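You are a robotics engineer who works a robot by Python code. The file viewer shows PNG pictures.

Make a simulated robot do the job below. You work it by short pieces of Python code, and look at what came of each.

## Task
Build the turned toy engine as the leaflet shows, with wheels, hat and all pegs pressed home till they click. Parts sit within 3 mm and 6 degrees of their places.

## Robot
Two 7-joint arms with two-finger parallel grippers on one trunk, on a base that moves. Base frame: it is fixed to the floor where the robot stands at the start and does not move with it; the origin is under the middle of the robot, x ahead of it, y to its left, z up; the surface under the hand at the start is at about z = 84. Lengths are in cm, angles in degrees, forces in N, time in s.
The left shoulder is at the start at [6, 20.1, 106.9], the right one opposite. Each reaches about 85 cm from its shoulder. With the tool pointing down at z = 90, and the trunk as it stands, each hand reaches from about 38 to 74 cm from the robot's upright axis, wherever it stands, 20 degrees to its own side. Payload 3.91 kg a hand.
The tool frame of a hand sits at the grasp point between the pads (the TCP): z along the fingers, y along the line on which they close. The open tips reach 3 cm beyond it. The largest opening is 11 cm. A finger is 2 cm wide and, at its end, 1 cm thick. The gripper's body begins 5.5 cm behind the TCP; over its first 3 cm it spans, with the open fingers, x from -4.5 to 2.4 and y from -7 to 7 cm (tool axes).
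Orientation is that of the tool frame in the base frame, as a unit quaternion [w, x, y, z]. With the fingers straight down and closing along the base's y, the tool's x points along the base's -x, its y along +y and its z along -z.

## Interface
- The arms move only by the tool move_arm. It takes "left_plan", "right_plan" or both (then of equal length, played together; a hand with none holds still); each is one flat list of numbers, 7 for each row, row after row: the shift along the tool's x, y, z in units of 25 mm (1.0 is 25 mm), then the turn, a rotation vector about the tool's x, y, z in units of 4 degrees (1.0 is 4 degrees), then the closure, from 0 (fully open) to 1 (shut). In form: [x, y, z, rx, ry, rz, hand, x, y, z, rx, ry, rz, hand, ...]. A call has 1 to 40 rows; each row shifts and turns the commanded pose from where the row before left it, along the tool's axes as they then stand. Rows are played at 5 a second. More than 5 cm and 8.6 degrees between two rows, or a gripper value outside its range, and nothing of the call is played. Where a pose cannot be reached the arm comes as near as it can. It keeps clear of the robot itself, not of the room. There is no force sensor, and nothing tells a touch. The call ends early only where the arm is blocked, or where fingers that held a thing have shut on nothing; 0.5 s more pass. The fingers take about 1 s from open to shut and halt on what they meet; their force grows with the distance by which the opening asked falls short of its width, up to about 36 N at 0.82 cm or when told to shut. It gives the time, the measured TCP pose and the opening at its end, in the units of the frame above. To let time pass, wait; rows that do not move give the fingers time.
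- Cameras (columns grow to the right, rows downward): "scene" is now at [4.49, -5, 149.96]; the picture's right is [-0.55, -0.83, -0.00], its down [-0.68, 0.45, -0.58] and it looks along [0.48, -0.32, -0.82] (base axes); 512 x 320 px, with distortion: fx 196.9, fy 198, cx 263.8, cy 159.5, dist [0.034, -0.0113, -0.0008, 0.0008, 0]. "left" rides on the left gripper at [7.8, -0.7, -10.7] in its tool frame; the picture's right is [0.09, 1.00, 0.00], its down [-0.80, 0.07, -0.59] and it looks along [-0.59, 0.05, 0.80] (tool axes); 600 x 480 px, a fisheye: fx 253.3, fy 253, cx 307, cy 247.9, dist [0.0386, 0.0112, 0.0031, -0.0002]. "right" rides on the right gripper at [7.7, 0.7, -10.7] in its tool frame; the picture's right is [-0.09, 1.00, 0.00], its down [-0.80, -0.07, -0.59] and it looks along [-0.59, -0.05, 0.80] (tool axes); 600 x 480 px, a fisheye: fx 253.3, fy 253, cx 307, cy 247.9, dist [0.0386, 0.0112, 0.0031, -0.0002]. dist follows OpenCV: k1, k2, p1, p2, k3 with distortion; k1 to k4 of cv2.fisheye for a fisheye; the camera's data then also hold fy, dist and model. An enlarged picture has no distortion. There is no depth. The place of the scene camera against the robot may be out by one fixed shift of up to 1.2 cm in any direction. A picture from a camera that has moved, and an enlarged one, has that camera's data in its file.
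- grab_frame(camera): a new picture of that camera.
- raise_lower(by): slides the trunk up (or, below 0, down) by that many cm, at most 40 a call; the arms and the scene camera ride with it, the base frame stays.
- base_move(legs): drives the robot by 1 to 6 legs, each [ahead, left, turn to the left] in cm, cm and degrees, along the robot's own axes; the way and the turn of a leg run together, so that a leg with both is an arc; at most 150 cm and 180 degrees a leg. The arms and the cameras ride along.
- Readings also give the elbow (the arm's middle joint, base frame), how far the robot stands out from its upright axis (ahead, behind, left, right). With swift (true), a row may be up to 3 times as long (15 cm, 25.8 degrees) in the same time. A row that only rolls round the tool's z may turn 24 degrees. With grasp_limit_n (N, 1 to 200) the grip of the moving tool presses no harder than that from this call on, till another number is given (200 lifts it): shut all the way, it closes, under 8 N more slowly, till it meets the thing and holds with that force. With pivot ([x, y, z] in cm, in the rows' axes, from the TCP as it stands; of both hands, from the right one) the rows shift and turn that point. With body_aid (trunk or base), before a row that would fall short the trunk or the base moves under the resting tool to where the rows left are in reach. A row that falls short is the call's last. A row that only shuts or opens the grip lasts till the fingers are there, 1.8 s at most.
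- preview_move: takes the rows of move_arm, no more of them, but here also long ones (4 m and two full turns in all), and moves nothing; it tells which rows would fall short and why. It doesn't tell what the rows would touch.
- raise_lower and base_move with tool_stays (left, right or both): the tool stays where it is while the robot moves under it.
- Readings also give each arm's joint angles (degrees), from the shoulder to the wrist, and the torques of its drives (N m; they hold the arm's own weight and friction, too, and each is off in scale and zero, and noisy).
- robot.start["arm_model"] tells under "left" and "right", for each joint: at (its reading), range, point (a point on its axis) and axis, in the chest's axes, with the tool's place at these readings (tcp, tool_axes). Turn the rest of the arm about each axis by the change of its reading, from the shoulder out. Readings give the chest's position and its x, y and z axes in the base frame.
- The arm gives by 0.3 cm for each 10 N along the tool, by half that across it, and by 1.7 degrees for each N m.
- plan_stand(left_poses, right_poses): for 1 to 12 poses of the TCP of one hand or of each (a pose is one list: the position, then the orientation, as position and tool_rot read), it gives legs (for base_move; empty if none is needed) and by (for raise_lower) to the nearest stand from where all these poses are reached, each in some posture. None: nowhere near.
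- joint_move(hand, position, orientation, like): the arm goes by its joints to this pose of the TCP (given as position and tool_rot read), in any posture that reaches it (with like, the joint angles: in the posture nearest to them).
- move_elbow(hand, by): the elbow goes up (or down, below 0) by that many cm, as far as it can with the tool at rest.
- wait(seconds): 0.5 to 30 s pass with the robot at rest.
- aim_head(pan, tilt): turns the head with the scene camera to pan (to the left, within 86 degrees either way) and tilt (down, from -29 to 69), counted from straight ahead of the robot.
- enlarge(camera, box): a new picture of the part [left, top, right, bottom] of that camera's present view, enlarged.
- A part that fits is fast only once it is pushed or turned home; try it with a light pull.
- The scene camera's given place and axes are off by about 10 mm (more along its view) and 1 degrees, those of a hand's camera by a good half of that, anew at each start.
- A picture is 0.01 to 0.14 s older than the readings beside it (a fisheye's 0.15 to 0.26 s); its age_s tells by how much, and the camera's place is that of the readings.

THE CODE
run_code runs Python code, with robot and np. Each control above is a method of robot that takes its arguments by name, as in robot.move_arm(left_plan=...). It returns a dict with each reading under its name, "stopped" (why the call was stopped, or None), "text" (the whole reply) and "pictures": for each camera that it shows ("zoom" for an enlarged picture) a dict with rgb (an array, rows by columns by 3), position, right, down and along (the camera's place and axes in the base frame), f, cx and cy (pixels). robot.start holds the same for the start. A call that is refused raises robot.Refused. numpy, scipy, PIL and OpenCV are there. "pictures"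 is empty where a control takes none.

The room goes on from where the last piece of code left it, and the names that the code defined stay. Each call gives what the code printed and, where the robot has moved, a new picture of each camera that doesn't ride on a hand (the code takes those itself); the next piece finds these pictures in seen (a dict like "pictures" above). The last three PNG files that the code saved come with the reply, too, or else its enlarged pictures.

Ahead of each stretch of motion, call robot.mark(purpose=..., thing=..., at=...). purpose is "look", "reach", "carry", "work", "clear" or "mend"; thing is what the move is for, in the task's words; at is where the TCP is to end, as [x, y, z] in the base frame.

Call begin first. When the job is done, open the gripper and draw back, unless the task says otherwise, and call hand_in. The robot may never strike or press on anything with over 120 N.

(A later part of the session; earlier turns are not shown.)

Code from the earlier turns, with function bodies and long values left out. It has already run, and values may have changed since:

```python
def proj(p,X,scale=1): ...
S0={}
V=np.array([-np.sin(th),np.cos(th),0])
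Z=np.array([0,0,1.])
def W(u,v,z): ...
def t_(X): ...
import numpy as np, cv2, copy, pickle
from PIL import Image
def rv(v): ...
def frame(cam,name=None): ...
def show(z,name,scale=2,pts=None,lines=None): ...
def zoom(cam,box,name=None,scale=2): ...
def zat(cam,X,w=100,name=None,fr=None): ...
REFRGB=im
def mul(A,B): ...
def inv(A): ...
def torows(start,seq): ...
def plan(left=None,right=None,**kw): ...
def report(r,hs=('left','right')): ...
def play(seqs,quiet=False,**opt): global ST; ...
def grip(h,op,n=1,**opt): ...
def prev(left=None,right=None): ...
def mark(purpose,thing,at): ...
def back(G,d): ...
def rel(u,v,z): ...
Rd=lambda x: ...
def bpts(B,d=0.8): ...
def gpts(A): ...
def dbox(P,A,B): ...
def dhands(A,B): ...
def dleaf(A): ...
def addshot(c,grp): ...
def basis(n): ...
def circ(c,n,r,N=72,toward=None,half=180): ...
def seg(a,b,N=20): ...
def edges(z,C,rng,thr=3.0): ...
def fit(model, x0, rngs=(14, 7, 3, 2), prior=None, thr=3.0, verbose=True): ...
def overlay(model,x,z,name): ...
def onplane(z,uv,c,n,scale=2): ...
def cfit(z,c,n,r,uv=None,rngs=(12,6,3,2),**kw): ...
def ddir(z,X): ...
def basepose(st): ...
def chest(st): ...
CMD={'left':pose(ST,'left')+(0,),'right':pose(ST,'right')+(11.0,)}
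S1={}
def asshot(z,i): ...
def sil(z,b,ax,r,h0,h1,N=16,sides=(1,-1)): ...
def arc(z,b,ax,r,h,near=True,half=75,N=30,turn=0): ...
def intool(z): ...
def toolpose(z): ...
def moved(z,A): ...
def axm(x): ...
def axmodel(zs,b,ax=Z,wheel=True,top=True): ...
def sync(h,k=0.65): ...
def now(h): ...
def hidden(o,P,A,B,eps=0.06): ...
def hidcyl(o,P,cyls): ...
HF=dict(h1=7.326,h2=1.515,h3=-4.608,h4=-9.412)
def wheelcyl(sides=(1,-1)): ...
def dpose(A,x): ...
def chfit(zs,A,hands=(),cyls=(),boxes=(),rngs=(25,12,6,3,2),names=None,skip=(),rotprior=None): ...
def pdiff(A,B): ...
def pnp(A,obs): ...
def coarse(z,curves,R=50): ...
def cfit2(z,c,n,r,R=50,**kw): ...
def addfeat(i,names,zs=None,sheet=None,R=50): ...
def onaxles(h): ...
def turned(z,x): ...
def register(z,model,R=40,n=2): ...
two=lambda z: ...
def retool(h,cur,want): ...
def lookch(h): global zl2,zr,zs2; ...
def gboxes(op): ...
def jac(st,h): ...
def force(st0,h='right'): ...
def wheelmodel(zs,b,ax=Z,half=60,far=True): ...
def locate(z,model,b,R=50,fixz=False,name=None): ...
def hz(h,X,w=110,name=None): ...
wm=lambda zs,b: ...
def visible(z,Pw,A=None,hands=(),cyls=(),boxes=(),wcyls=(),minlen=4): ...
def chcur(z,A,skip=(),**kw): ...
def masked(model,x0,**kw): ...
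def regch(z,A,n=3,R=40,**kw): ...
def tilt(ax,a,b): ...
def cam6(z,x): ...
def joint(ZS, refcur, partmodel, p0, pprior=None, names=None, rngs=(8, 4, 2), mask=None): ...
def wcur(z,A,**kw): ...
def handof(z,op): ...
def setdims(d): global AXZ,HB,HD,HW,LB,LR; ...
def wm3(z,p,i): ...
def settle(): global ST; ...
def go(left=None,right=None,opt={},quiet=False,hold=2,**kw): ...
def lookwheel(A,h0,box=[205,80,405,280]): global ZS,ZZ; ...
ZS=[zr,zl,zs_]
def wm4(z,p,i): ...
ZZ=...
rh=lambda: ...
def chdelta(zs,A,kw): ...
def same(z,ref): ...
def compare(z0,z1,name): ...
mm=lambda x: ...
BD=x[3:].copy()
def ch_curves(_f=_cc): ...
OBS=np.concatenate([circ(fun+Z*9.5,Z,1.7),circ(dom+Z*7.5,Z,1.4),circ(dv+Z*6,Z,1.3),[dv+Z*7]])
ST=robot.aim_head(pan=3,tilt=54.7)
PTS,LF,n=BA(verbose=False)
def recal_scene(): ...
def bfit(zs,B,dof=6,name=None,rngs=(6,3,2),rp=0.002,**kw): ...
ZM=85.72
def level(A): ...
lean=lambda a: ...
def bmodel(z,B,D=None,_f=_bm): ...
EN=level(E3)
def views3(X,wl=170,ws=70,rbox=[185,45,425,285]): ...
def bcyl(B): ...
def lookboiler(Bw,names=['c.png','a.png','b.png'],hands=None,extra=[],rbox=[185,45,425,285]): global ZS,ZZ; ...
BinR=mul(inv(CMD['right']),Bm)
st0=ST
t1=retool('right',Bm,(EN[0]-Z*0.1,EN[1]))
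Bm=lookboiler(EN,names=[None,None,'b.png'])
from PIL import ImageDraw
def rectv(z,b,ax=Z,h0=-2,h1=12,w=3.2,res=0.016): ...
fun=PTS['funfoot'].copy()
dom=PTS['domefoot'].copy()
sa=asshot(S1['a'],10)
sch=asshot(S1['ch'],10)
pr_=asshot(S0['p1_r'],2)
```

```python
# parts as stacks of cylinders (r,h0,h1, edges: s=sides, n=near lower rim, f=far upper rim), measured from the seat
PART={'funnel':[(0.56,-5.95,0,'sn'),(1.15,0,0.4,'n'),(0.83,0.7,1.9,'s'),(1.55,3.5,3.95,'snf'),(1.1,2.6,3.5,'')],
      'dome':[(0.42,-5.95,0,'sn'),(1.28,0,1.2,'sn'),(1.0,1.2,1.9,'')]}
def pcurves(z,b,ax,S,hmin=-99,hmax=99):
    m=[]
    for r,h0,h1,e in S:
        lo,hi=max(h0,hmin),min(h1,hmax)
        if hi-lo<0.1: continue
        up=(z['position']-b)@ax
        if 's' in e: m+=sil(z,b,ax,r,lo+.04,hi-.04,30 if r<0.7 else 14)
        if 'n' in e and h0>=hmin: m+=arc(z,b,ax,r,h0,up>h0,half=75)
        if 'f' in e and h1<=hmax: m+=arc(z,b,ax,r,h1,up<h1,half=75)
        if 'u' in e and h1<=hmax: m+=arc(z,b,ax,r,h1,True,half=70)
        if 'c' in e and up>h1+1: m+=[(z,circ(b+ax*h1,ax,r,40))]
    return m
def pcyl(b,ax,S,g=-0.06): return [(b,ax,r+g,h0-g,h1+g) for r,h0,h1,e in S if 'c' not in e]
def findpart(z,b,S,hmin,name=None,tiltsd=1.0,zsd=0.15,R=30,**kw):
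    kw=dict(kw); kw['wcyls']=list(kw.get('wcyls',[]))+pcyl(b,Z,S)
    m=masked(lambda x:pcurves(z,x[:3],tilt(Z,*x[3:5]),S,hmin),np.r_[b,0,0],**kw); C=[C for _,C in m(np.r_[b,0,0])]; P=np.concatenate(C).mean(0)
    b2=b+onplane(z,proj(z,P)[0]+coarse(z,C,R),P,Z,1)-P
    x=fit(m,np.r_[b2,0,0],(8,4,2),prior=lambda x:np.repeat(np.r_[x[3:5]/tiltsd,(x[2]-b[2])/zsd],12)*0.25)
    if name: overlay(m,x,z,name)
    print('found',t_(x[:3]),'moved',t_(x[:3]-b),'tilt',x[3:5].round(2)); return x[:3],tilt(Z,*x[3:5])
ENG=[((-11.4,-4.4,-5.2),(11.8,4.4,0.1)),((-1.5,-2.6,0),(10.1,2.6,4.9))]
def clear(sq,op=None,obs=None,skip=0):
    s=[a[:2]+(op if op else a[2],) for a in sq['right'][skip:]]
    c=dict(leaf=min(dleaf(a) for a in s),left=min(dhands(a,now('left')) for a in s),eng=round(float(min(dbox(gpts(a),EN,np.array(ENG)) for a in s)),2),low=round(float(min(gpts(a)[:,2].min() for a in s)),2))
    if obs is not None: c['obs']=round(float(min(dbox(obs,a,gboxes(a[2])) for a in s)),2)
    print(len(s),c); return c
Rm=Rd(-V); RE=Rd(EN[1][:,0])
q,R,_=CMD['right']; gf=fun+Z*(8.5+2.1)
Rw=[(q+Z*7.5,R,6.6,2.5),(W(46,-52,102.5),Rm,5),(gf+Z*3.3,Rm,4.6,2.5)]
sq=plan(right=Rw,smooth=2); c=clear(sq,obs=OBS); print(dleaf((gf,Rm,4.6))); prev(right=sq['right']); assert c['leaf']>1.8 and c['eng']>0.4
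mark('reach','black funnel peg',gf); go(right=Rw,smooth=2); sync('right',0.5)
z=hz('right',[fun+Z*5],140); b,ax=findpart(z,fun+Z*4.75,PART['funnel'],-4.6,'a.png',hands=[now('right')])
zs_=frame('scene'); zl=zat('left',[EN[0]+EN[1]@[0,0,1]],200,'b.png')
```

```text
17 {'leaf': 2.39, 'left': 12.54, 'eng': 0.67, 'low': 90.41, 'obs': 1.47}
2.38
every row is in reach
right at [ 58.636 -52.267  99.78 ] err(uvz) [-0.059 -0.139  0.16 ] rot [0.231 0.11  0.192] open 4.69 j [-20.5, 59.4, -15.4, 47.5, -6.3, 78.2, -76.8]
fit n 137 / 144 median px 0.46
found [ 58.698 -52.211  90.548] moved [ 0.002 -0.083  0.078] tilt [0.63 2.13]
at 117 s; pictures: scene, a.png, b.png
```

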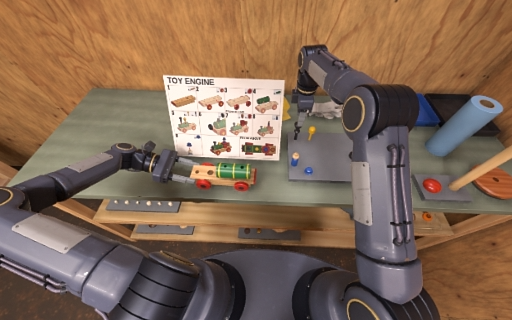

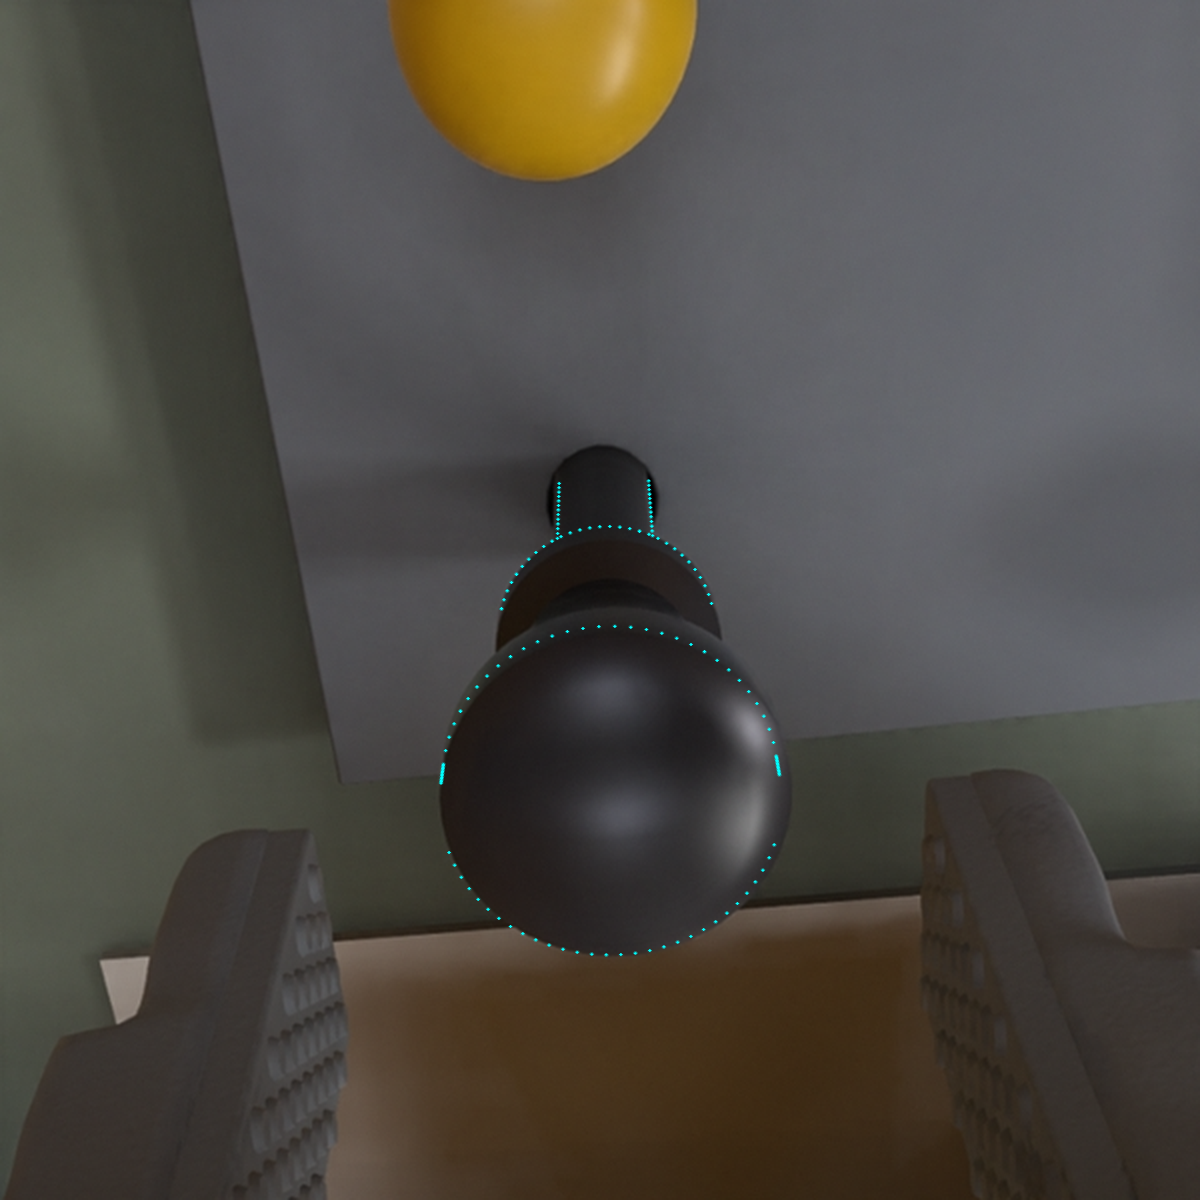

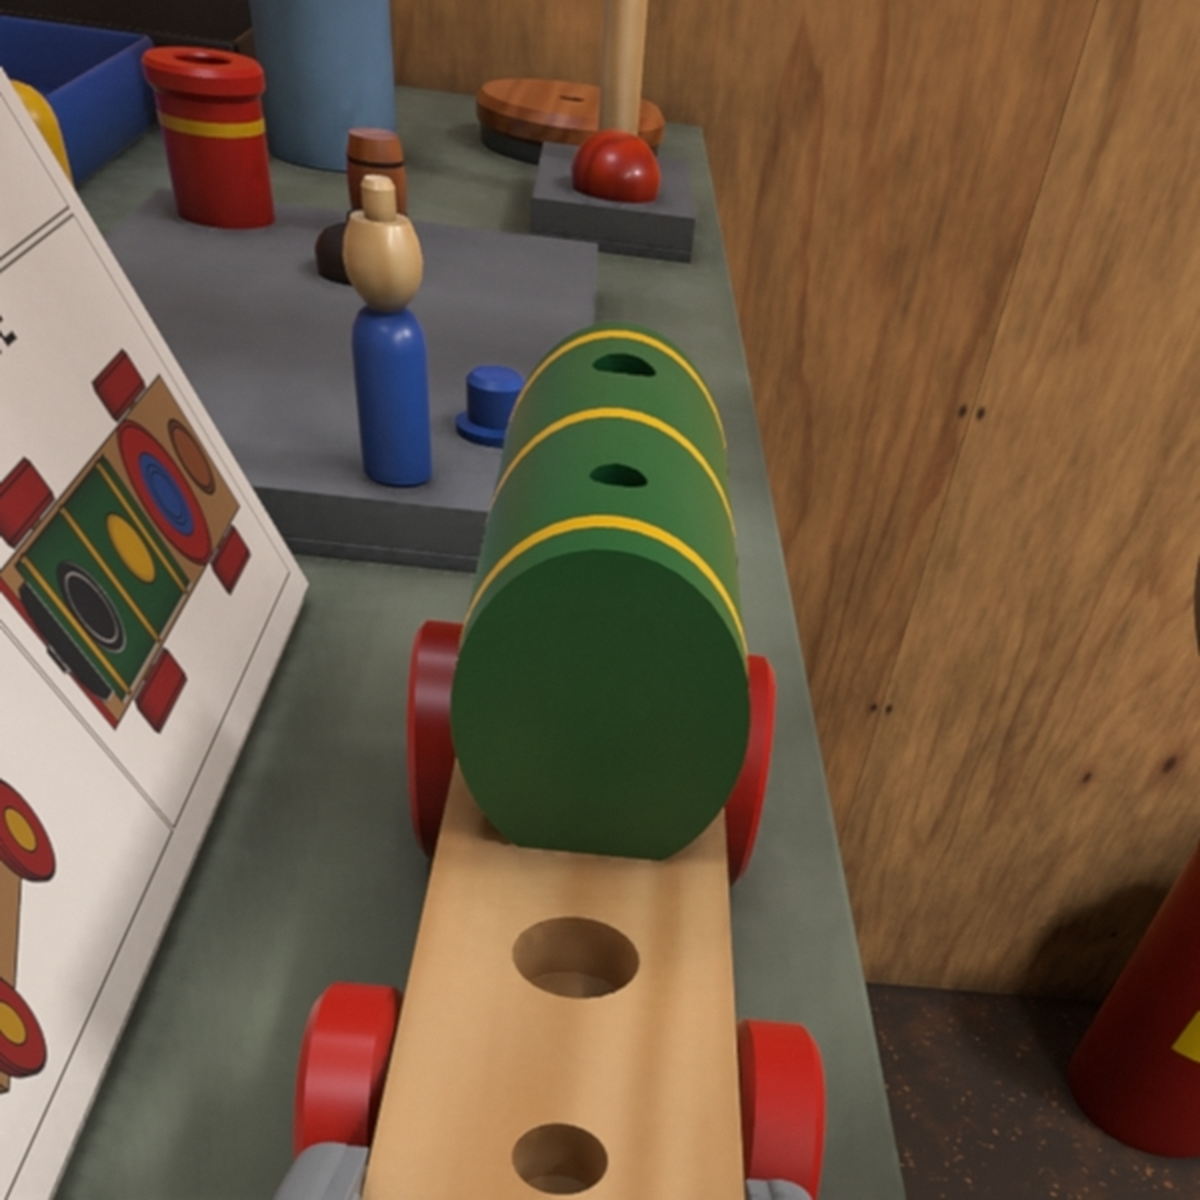

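```python
def shape(zs,b,make,d0,hmin,names,dsd=0.15,**kw):
    for z in zs: edges(z,seg(b,b+Z,3),2)
    n=len(zs); d0=np.array(d0,float); kw=dict(kw); kw['wcyls']=list(kw.get('wcyls',[]))+pcyl(b,Z,make(d0))
    cams=lambda x:[zs[0]]+[turned(z,x[2*i+2:2*i+4]) for i,z in enumerate(zs[1:])]
    mm=lambda x:sum([pcurves(z,b+[x[0],x[1],0],Z,make(x[2*n:]),hmin) for z in cams(x)],[]); x0=np.r_[np.zeros(2*n),d0]; m=masked(mm,x0,**kw)
    x=fit(m,x0,(8,5,3,2),prior=lambda x:np.r_[(x[2*n:]-d0)/dsd*0.5,x[2:2*n]/3])
    tiles=[]
    for z in cams(x):
        im=np.array(Image.fromarray(z['rgb']).resize((z['rgb'].shape[1]*3,z['rgb'].shape[0]*3),Image.BICUBIC)); P=proj(z,np.concatenate([C for zz,C in m(x) if zz['rgb'] is z['rgb']]),3)
        for u in P: cv2.circle(im,(int(u[0]*16),int(u[1]*16)),12,(0,255,255),-1,cv2.LINE_AA,4)
        c=(P.min(0)+P.max(0))/2; s=(P.max(0)-P.min(0)).max()*0.62; tiles.append(np.array(Image.fromarray(im).crop([int(t) for t in (*(c-s),*(c+s))]).resize((520,520),Image.LANCZOS)))
    Image.fromarray(np.hstack(tiles)).save(names); print(x[2:2*n].round(1),x[2*n:]); return b+[x[0],x[1],0],make(x[2*n:])
mk=lambda d:[(d[0],-5.95,0,'sn'),(d[1],0,0.4,'ns'),(d[2],0.8,1.6,'s'),(d[3],d[4]-0.4,d[4],'sf'),(1.25,2.7,3.6,'')]
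zs_=zat('scene',[fun+Z*4-V*3],64)
b,PART['funnel']=shape([z,sch,zs_],fun+Z*4.75,mk,[0.57,1.17,0.83,1.58,4.05],-4.1,'a.png',hands=[]); print(t_(b))
```

```text
fit n 482 / 522 median px 0.18
[ 0.5 -0.1  0.3  0.3] [0.581 1.187 0.862 1.582 4.038]
[ 58.693 -52.126  90.47 ]
at 117 s; pictures: a.png
```

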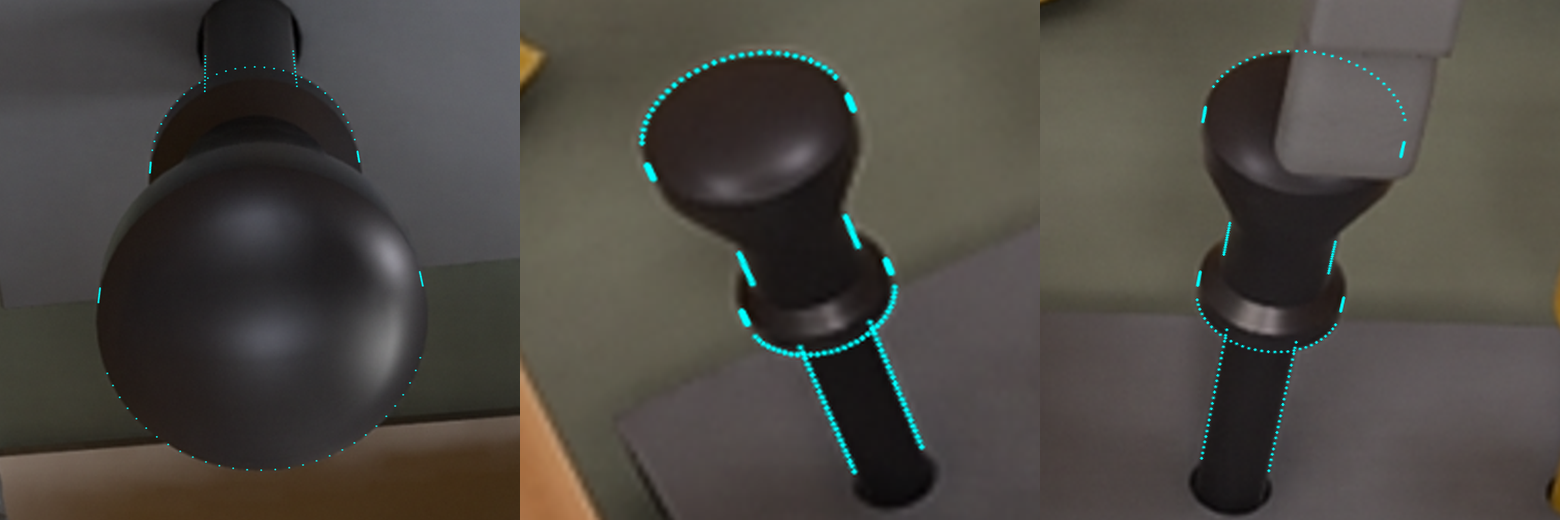

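```python
g=b+Z*5.95
go(right=[(g,Rm,4.2,2)],smooth=2,hold=0); grip('right',0,n=2); sync('right',0.3); assert 2.6<ST['right_opening']<3.3
z=hz('right',[b],140); b1,ax=findpart(z,b,PART['funnel'],-4.1,None,hands=[now('right')])
q,R,_=CMD['right']; Pt=R.T@(b1-q); print('seat in tool',Pt)
BT=BD[0]+BD[1]; seat=Bm[0]+Bm[1]@[HF['h1'],0,BT]; tg=seat+Z*(6.1+0.8)-RE@Pt
Rw=[(q+Z*2.2,R,0,1.2),(q+Z*10,R,0,3),(W(46,-50,108.5),Rm,0),(tg+Z*1.5,RE,0),(tg,RE,0,1.5)]
sq=plan(right=Rw,smooth=2); c=clear(sq,3.1); prev(right=sq['right']); assert c['leaf']>1.8
mark('carry','black funnel peg',seat-RE@Pt); go(right=Rw,smooth=2); sync('right',0.5)
q,R,_=CMD['right']; b1=q+R@Pt
zr=hz('right',[b1-Z*3],150,'c.png'); zl=hz('left',[seat],170,'a.png'); zs_=zat('scene',[seat+V*3],70,'b.png')
```

```text
right at [ 58.695 -52.129  96.41 ] err(uvz) [ 0.002 -0.003 -0.01 ] rot [0.231 0.11  0.192] open 4.19 j [-19.8, 61.2, -15.1, 49.9, -6.4, 73.9, -76.4]
right at [ 58.736 -52.129  96.46 ] err(uvz) [ 0.043 -0.003  0.04 ] rot [-0.02   0.161  0.192] open 3.06 j [-19.8, 61.4, -15.2, 49.5, -6.5, 74.3, -76.4]
fit n 106 / 121 median px 0.12
found [ 58.706 -52.254  90.458] moved [ 0.014 -0.128 -0.012] tilt [-0.24 -0.11]
seat in tool [ 0.13  -0.016  5.98 ]
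17 {'leaf': 2.38, 'left': 21.41, 'eng': 9.78, 'low': 93.75}
every row is in reach
right at [ 37.594 -32.191 106.56 ] err(uvz) [-0.053  0.039 -0.181] rot [ 0.09  -0.071  0.188] open 3.06 j [-53.1, 45.2, -13.7, 75.4, -5.3, 73.7, -46.0]
at 123 s; pictures: scene, c.png, a.png, b.png
```

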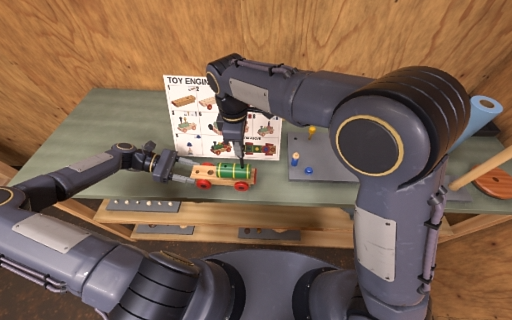

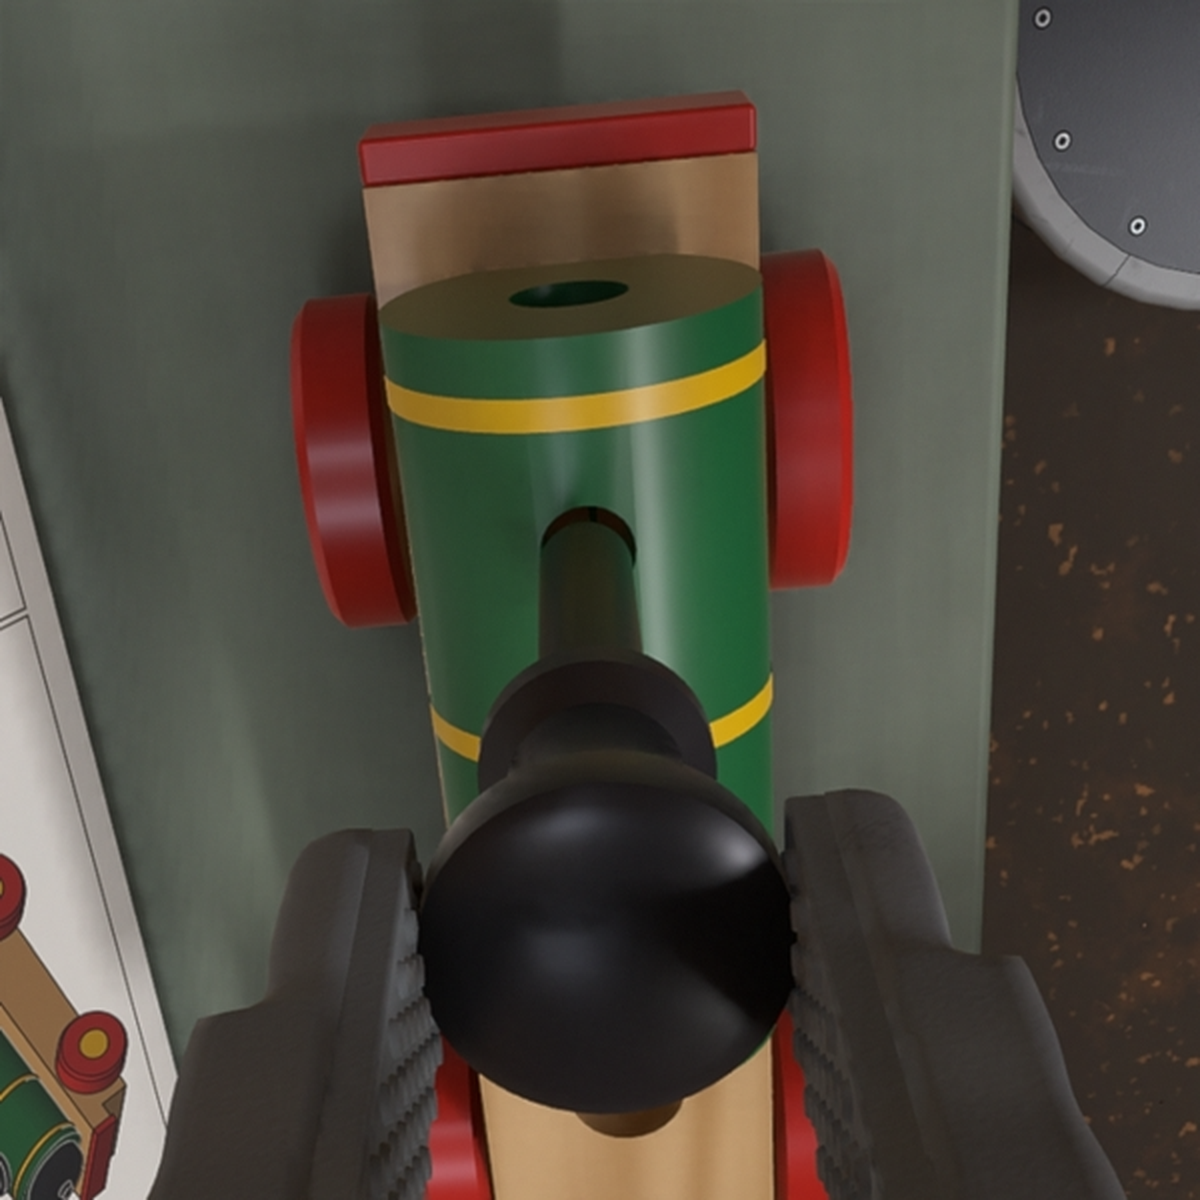

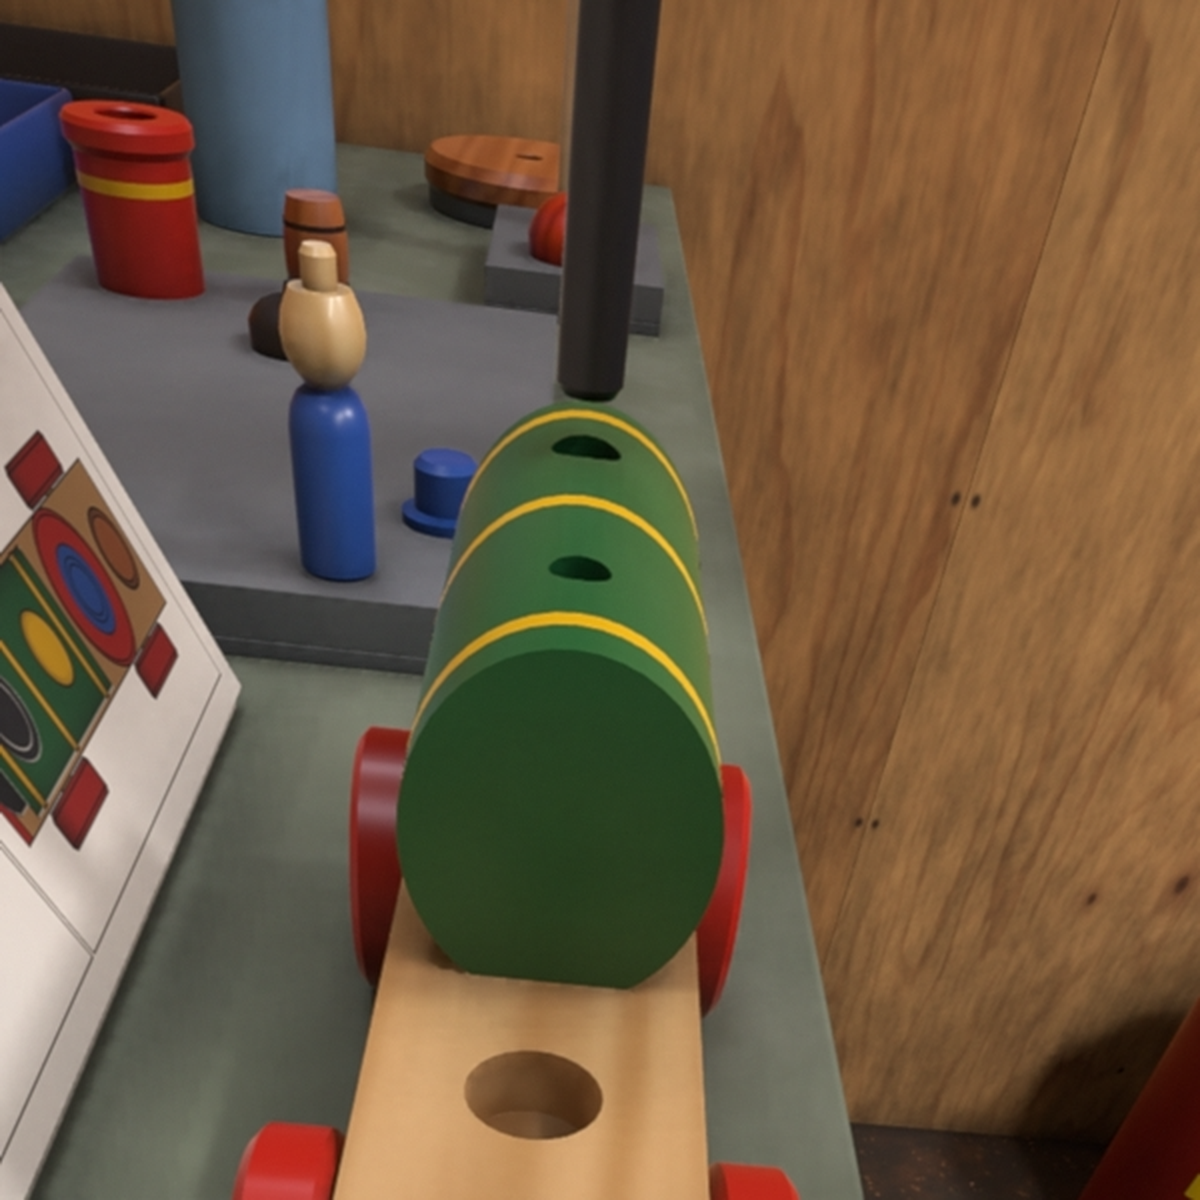

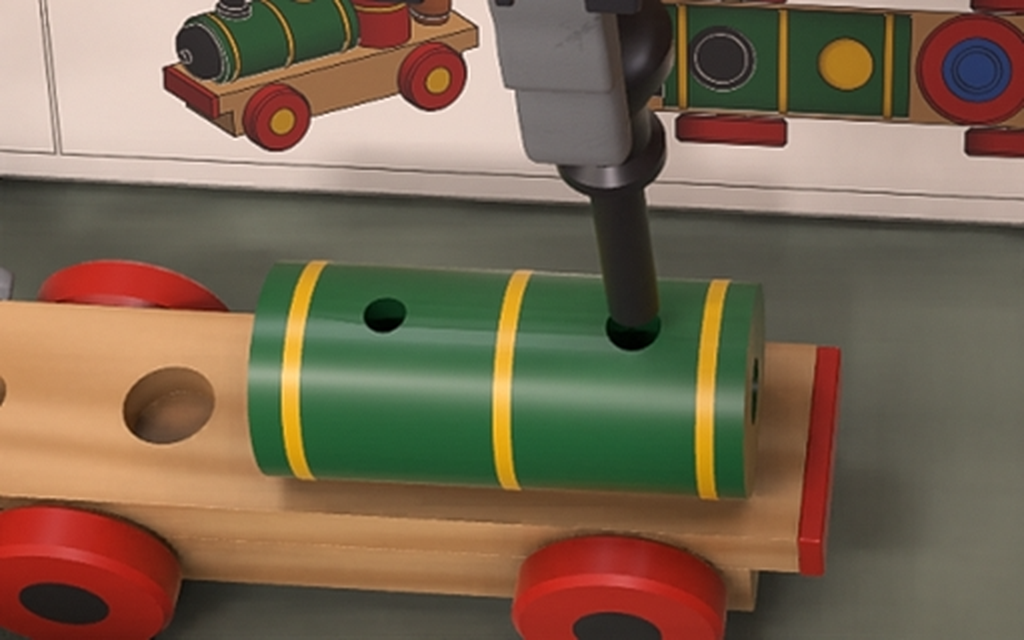

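```python
PLACED={}
def lookpart(nm,b0,ax0=Z,ZS_=None,names=[None,None,None],hmin=-99,freeB=False,extra=None,e0=[],rngs=(12,6,3,2),hand=None,tsd=None):
    global ZS,ZZ,Bm
    S=PART[nm]; ZS=ZS_; hands=[now('left'),hand or now('right')]
    others=sum([pcyl(b,a,PART[k],0.12) for k,(b,a) in PLACED.items() if k!=nm],[]); own=[c for c in pcyl(b0,ax0,S,0.2)]
    ref=[wcur(z,EN,hands=hands,cyls=wheelcyl(),wcyls=[bcyl(Bm)]+own+others) for z in ZS]
    bm=[[visible(z,C,hands=hands,wcyls=own+others) for _,C in bmodel(z,Bm)] for z in ZS]
    Sx=(lambda p:extra(p[8:])) if extra else (lambda p:S); p0=np.r_[b0,0,0,0,0,0,e0]
    bc=bcyl(Bm); bc=(bc[0],bc[1],BD[0]+.03,BD[3]-.03,BD[2]+.03)
    pm=[[visible(z,C,EN,hands=hands,wcyls=pcyl(b0,ax0,S)+others+[bc]) for _,C in pcurves(z,b0,ax0,Sx(p0),hmin)] for z in ZS]
    def model(z,p,i):
        B=dpose(Bm,[p[5],p[6],0,0,0,np.radians(p[7])])
        return [(z,C[j]) for (_,C),jj in zip(bmodel(z,B),bm[i]) for j in jj]+[(z,C[j]) for (_,C),jj in zip(pcurves(z,p[:3],tilt(ax0,*p[3:5]),Sx(p),hmin),pm[i]) for j in jj]
    p,ZZ=joint(ZS,ref,model,p0,pprior=lambda p:np.r_[p[5:8]/([.1,.1,.5] if freeB else [.01,.01,.05]),(p[8:]-e0)/0.3,p[3:5]/(tsd or 10)],names=names,rngs=rngs)
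    Bm=dpose(Bm,[p[5],p[6],0,0,0,np.radians(p[7])]); ax=tilt(ax0,*p[3:5])
    print(nm,'seat in engine frame',EN[1].T@(p[:3]-EN[0]),'axis',np.degrees(EN[1].T@(ax-ax0)).round(2),'vs kin',t_(p[:3]-b0),'extra',p[8:]); print(' boiler holes',[(EN[1].T@(Bm[0]+Bm[1]@[HF[k],0,0]-EN[0])-[HF[k],0,0]).round(3) for k in ('h1','h2')])
    if extra: PART[nm]=extra(p[8:])
    return p[:3],ax
Bm=(np.r_[Bm[0][:2],EN[0][2]],level(Bm)[1])
S_=PART['funnel']; exf=lambda e,S=S_:[(S[0][0],e[0],0,'sn'),(S[0][0]-0.17,e[0]-0.19,e[0]+.1,'n')]+S[1:]
zl2=moved(intool(zoom('left',[270,0,390,120])),CMD['left'])
b2,ax=lookpart('funnel',b1,Z,[zr,zl,zs_],['c.png','a.png','b.png'],freeB=True,extra=exf,e0=[-5.8])
seat=Bm[0]+Bm[1]@[HF['h1'],0,BT]; L_=-PART['funnel'][1][1]; print('tip-hole',EN[1].T@(b2-ax*L_-seat),L_)
```

```text
fit n 1747 / 1789 median px 0.22
  right [-0.008 -0.028  0.01 ] [ 2.7  0.2 -3.7]
  left [0.021 0.107 0.037] [1.2 0.6 1.9]
  scene [-0.019 -0.049  0.403] [-2.7  0.9 -1.9]
funnel seat in engine frame [ 7.392 -0.078 11.542] axis [-0.18 -0.26 -0.  ] vs kin [ 0.003 -0.061 -0.062] extra [-5.914]
 boiler holes [array([-0.022, -0.059,  0.   ]), array([-0.022, -0.101,  0.   ])]
tip-hole [0.104 0.009 0.599] 6.103540106452268
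at 123 s; pictures: c.png, a.png, b.png
```

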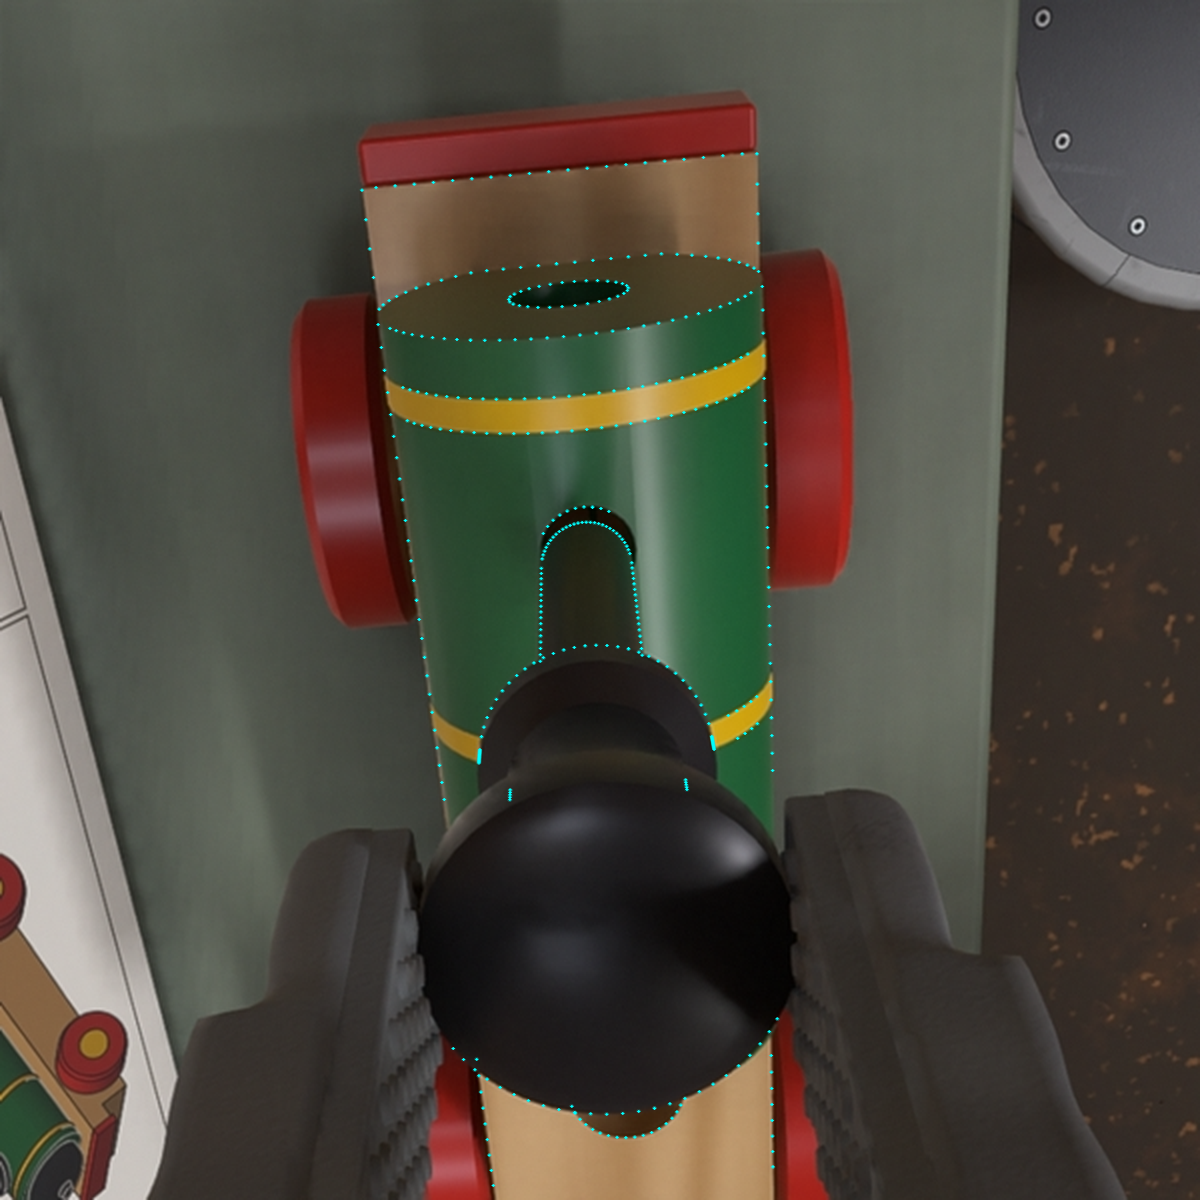

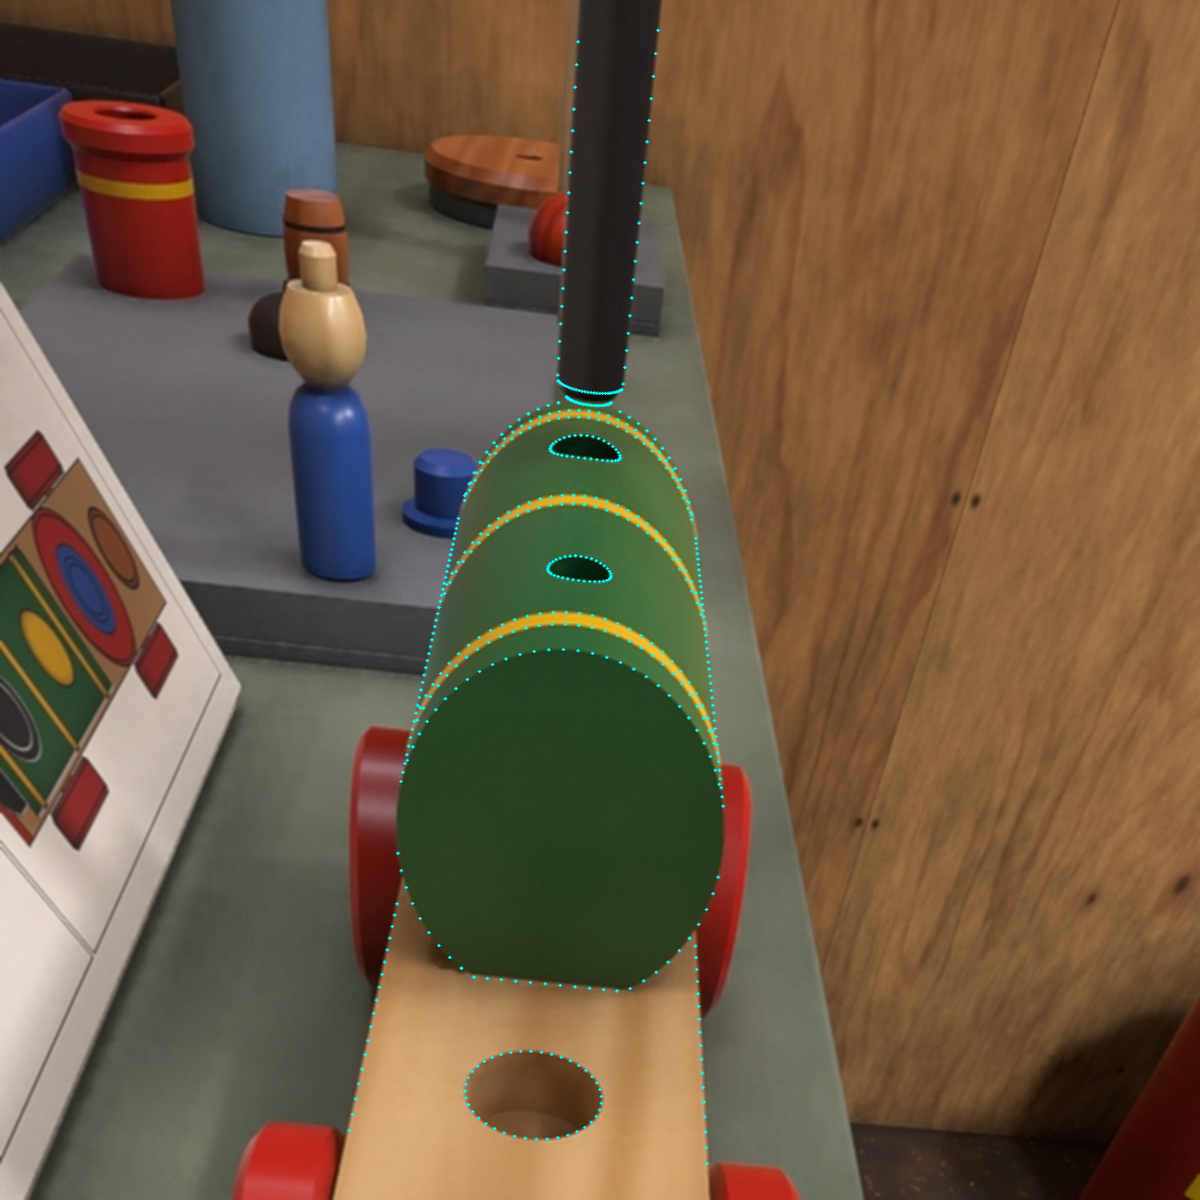

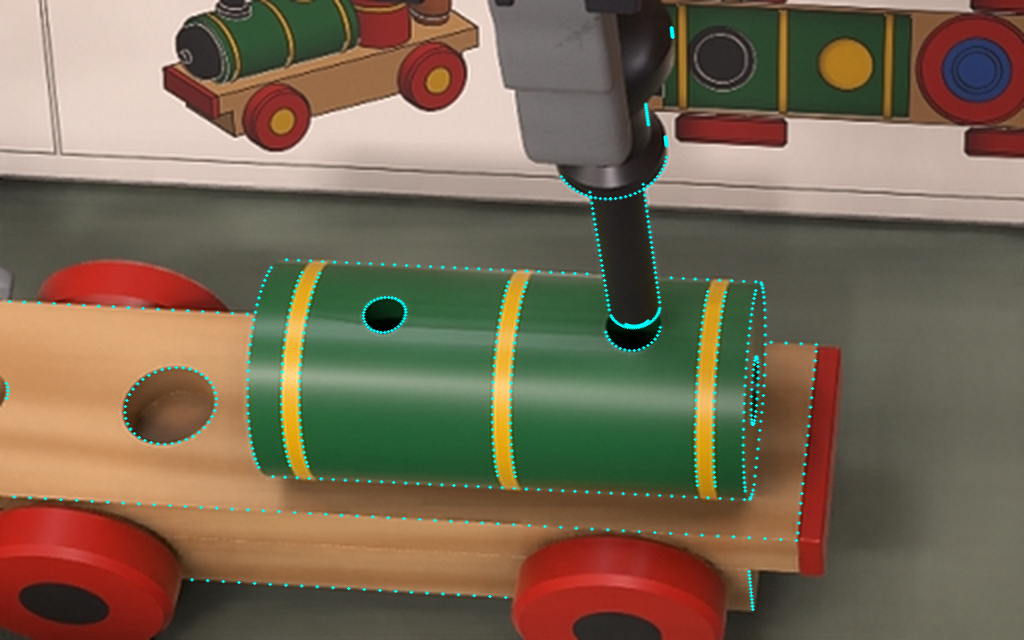

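```python
def aim(b,ax,target,axt=Z,k=1.0):
    Q=rv(np.cross(ax,axt)*k); q,R,_=CMD['right']; return target+Q@(q-b),Q@R
home=EN[0]+EN[1]@[HF['h1']-0.01,-0.03,BT]
base,R=aim(b2,ax,home); st0=ST
mark('work','black funnel peg',base)
go(right=[(base+Z*6.4,R,0,0.15),(base+Z*5.4,R,0,0.3)],smooth=1,hold=0); F_=force(st0); print(F_,rh()); assert abs(F_).max()<7 and rh()<5.7
go(right=[(base+Z*1.65,R,0,0.6)],smooth=1); print(force(st0),rh())
def v3(X,wr=150,wl=170): return [hz('right',[X],wr),hz('left',[EN[0]+EN[1]@[2,0,3.5]],wl),zat('scene',[EN[0]+EN[1]@[3,0,3]],70)]
b2,ax=lookpart('funnel',home+Z*1.65,Z,v3(home),[None,'a.png','b.png'],freeB=True,hmin=-1.6)
print('tip-deck hole',EN[1].T@(b2-ax*6.03-EN[0])-[HF['h1'],0,0])
```

```text
right at [ 37.679 -32.077 105.36 ] err(uvz) [-0.022  0.124  0.014] rot [-0.223 -0.233  0.142] open 3.06 j [-52.8, 46.1, -13.6, 76.3, -5.3, 72.0, -46.0]
[-1.  -0.8  1.8] 5.37
right at [ 37.454 -31.917 101.46 ] err(uvz) [-0.248  0.284 -0.136] rot [-0.133 -0.304  0.142] open 3.06 j [-51.9, 48.3, -13.2, 80.1, -5.5, 65.8, -45.6]
[ 0.5  0.1 -1.1] 1.51
fit n 1616 / 1639 median px 0.23
  right [-0.108  0.061  0.057] [ 3.6 -1.9 -5.8]
  left [0.056 0.106 0.039] [0.9 3.3 0.6]
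  scene [ 0.01  -0.014  0.449] [-3.   1.6 -3. ]
funnel seat in engine frame [ 7.237 -0.087  6.466] axis [-0.69 -0.17 -0.  ] vs kin [-0.057  0.082 -0.023] extra []
 boiler holes [array([-0.086, -0.014,  0.   ]), array([-0.085, -0.088,  0.   ])]
tip-deck hole [-0.02  -0.069  0.437]
at 127 s; pictures: scene, a.png, b.png
```

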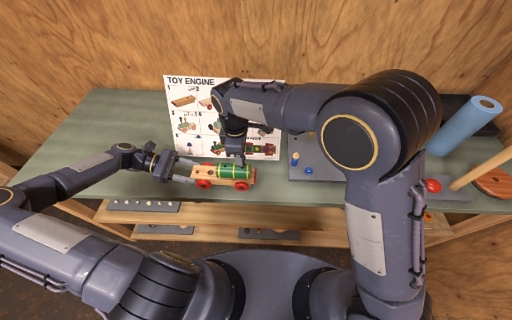

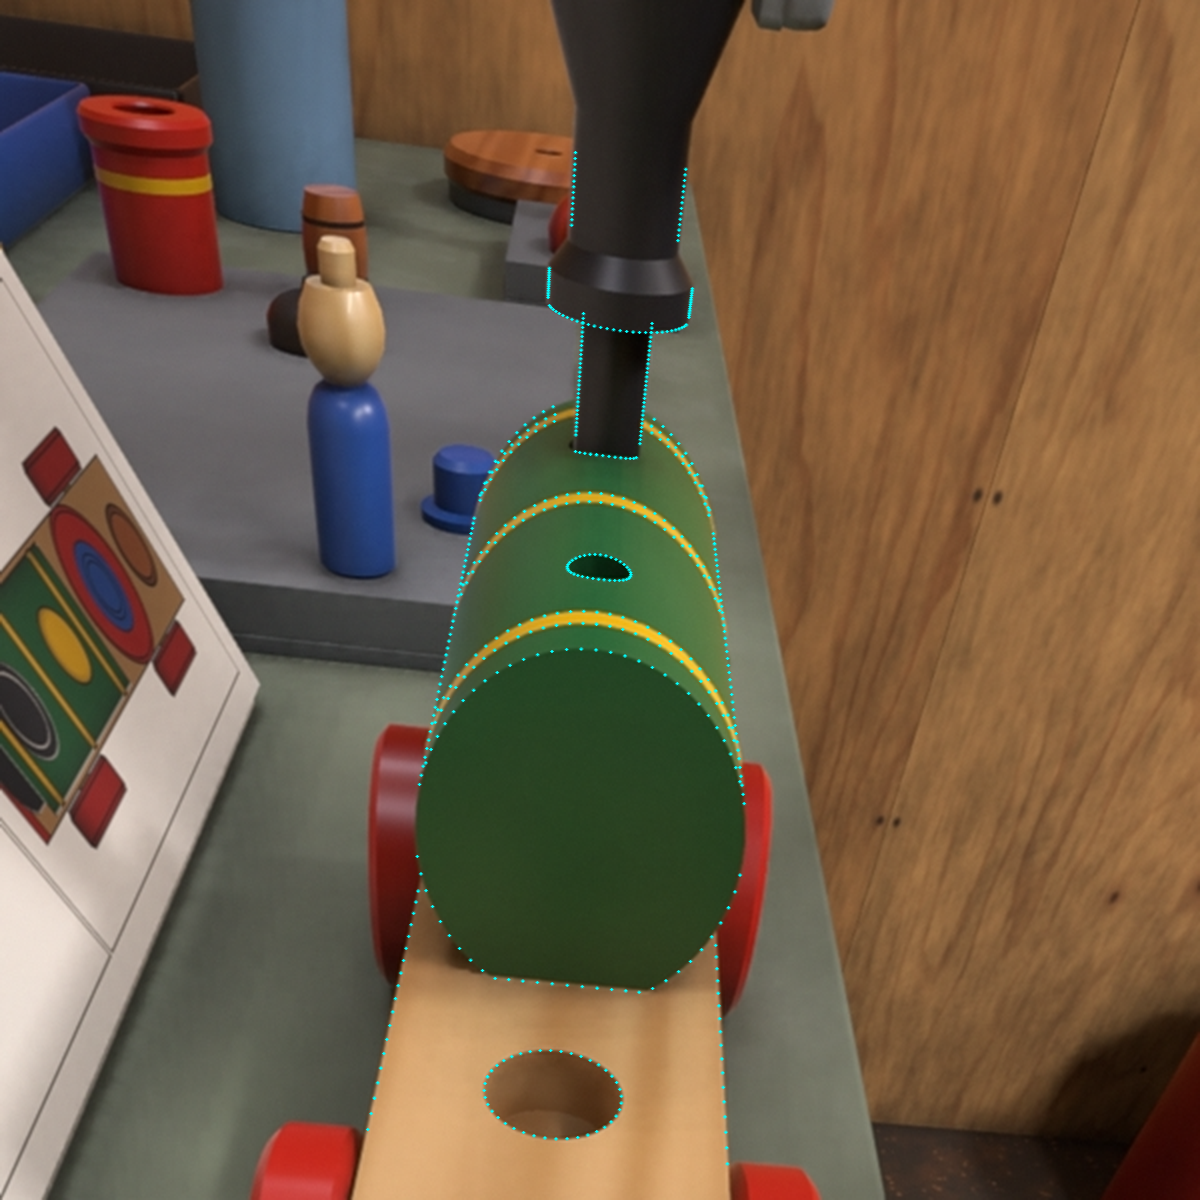

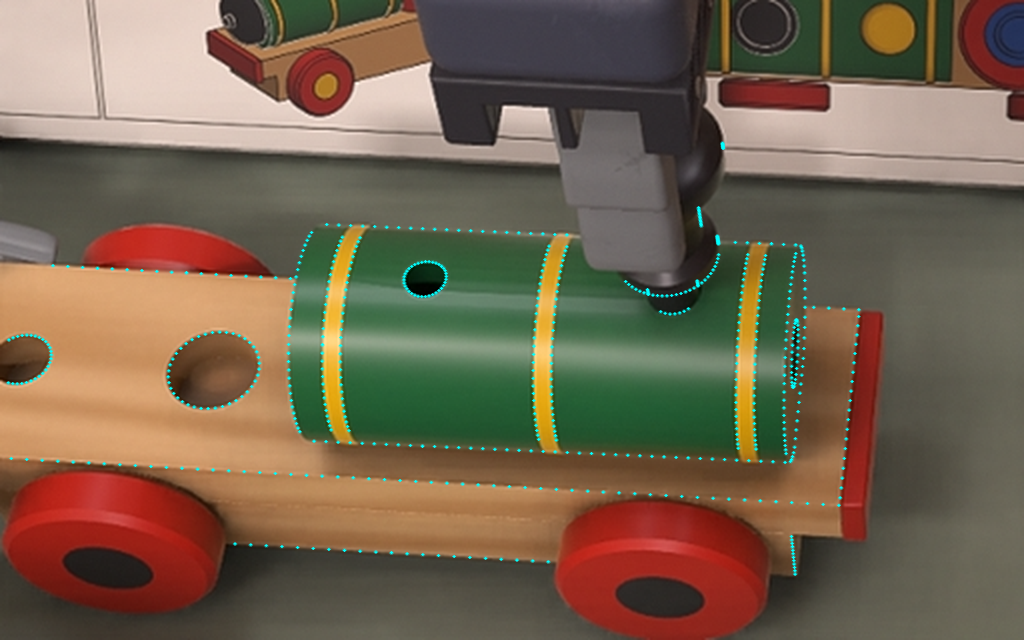

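```python
base=base+EN[1]@[0.12,0.06,0]; st0=ST
go(right=[(base+Z*1.45,R,0,0.15),(base+Z*0.1,R,0,0.3)],smooth=1,hold=0); F_=force(st0); print(F_,rh()); assert abs(F_).max()<10 and rh()<0.45
go(right=[(base-Z*0.85,R,0,0.25)],smooth=1,hold=1); print(force(st0),rh())
LBOX=[210,0,410,200]; z_press=zoom('left',LBOX)
go(right=[(base+Z*0.55,R,0,0.35)],smooth=1); print(force(st0),rh())
z_pull=zoom('left',LBOX); compare(z_press,z_pull,'a.png'); show(z_press,'b.png')
```

```text
right at [ 37.679 -32.077 100.   ] err(uvz) [-0.082  0.244 -0.046] rot [-0.243 -0.073  0.233] open 3.06 j [-51.2, 49.4, -13.0, 81.1, -5.6, 63.7, -45.8]
[-1.2  0.4  2.6] 0.03
right at [ 37.815 -32.085  99.91 ] err(uvz) [0.054 0.237 0.814] rot [ 0.028 -0.284  0.071] open 3.06 j [-50.9, 49.6, -12.9, 81.2, -5.6, 63.3, -45.9]
[-2.8 -1.  19.3] -0.08
right at [ 37.89  -32.221 100.17 ] err(uvz) [ 0.129  0.101 -0.326] rot [-0.384 -0.253  0.072] open 3.06 j [-51.2, 49.2, -12.9, 80.9, -5.8, 64.1, -45.6]
[-1.1  2.  -5.6] 0.3
at 132 s; pictures: scene, a.png, b.png
```

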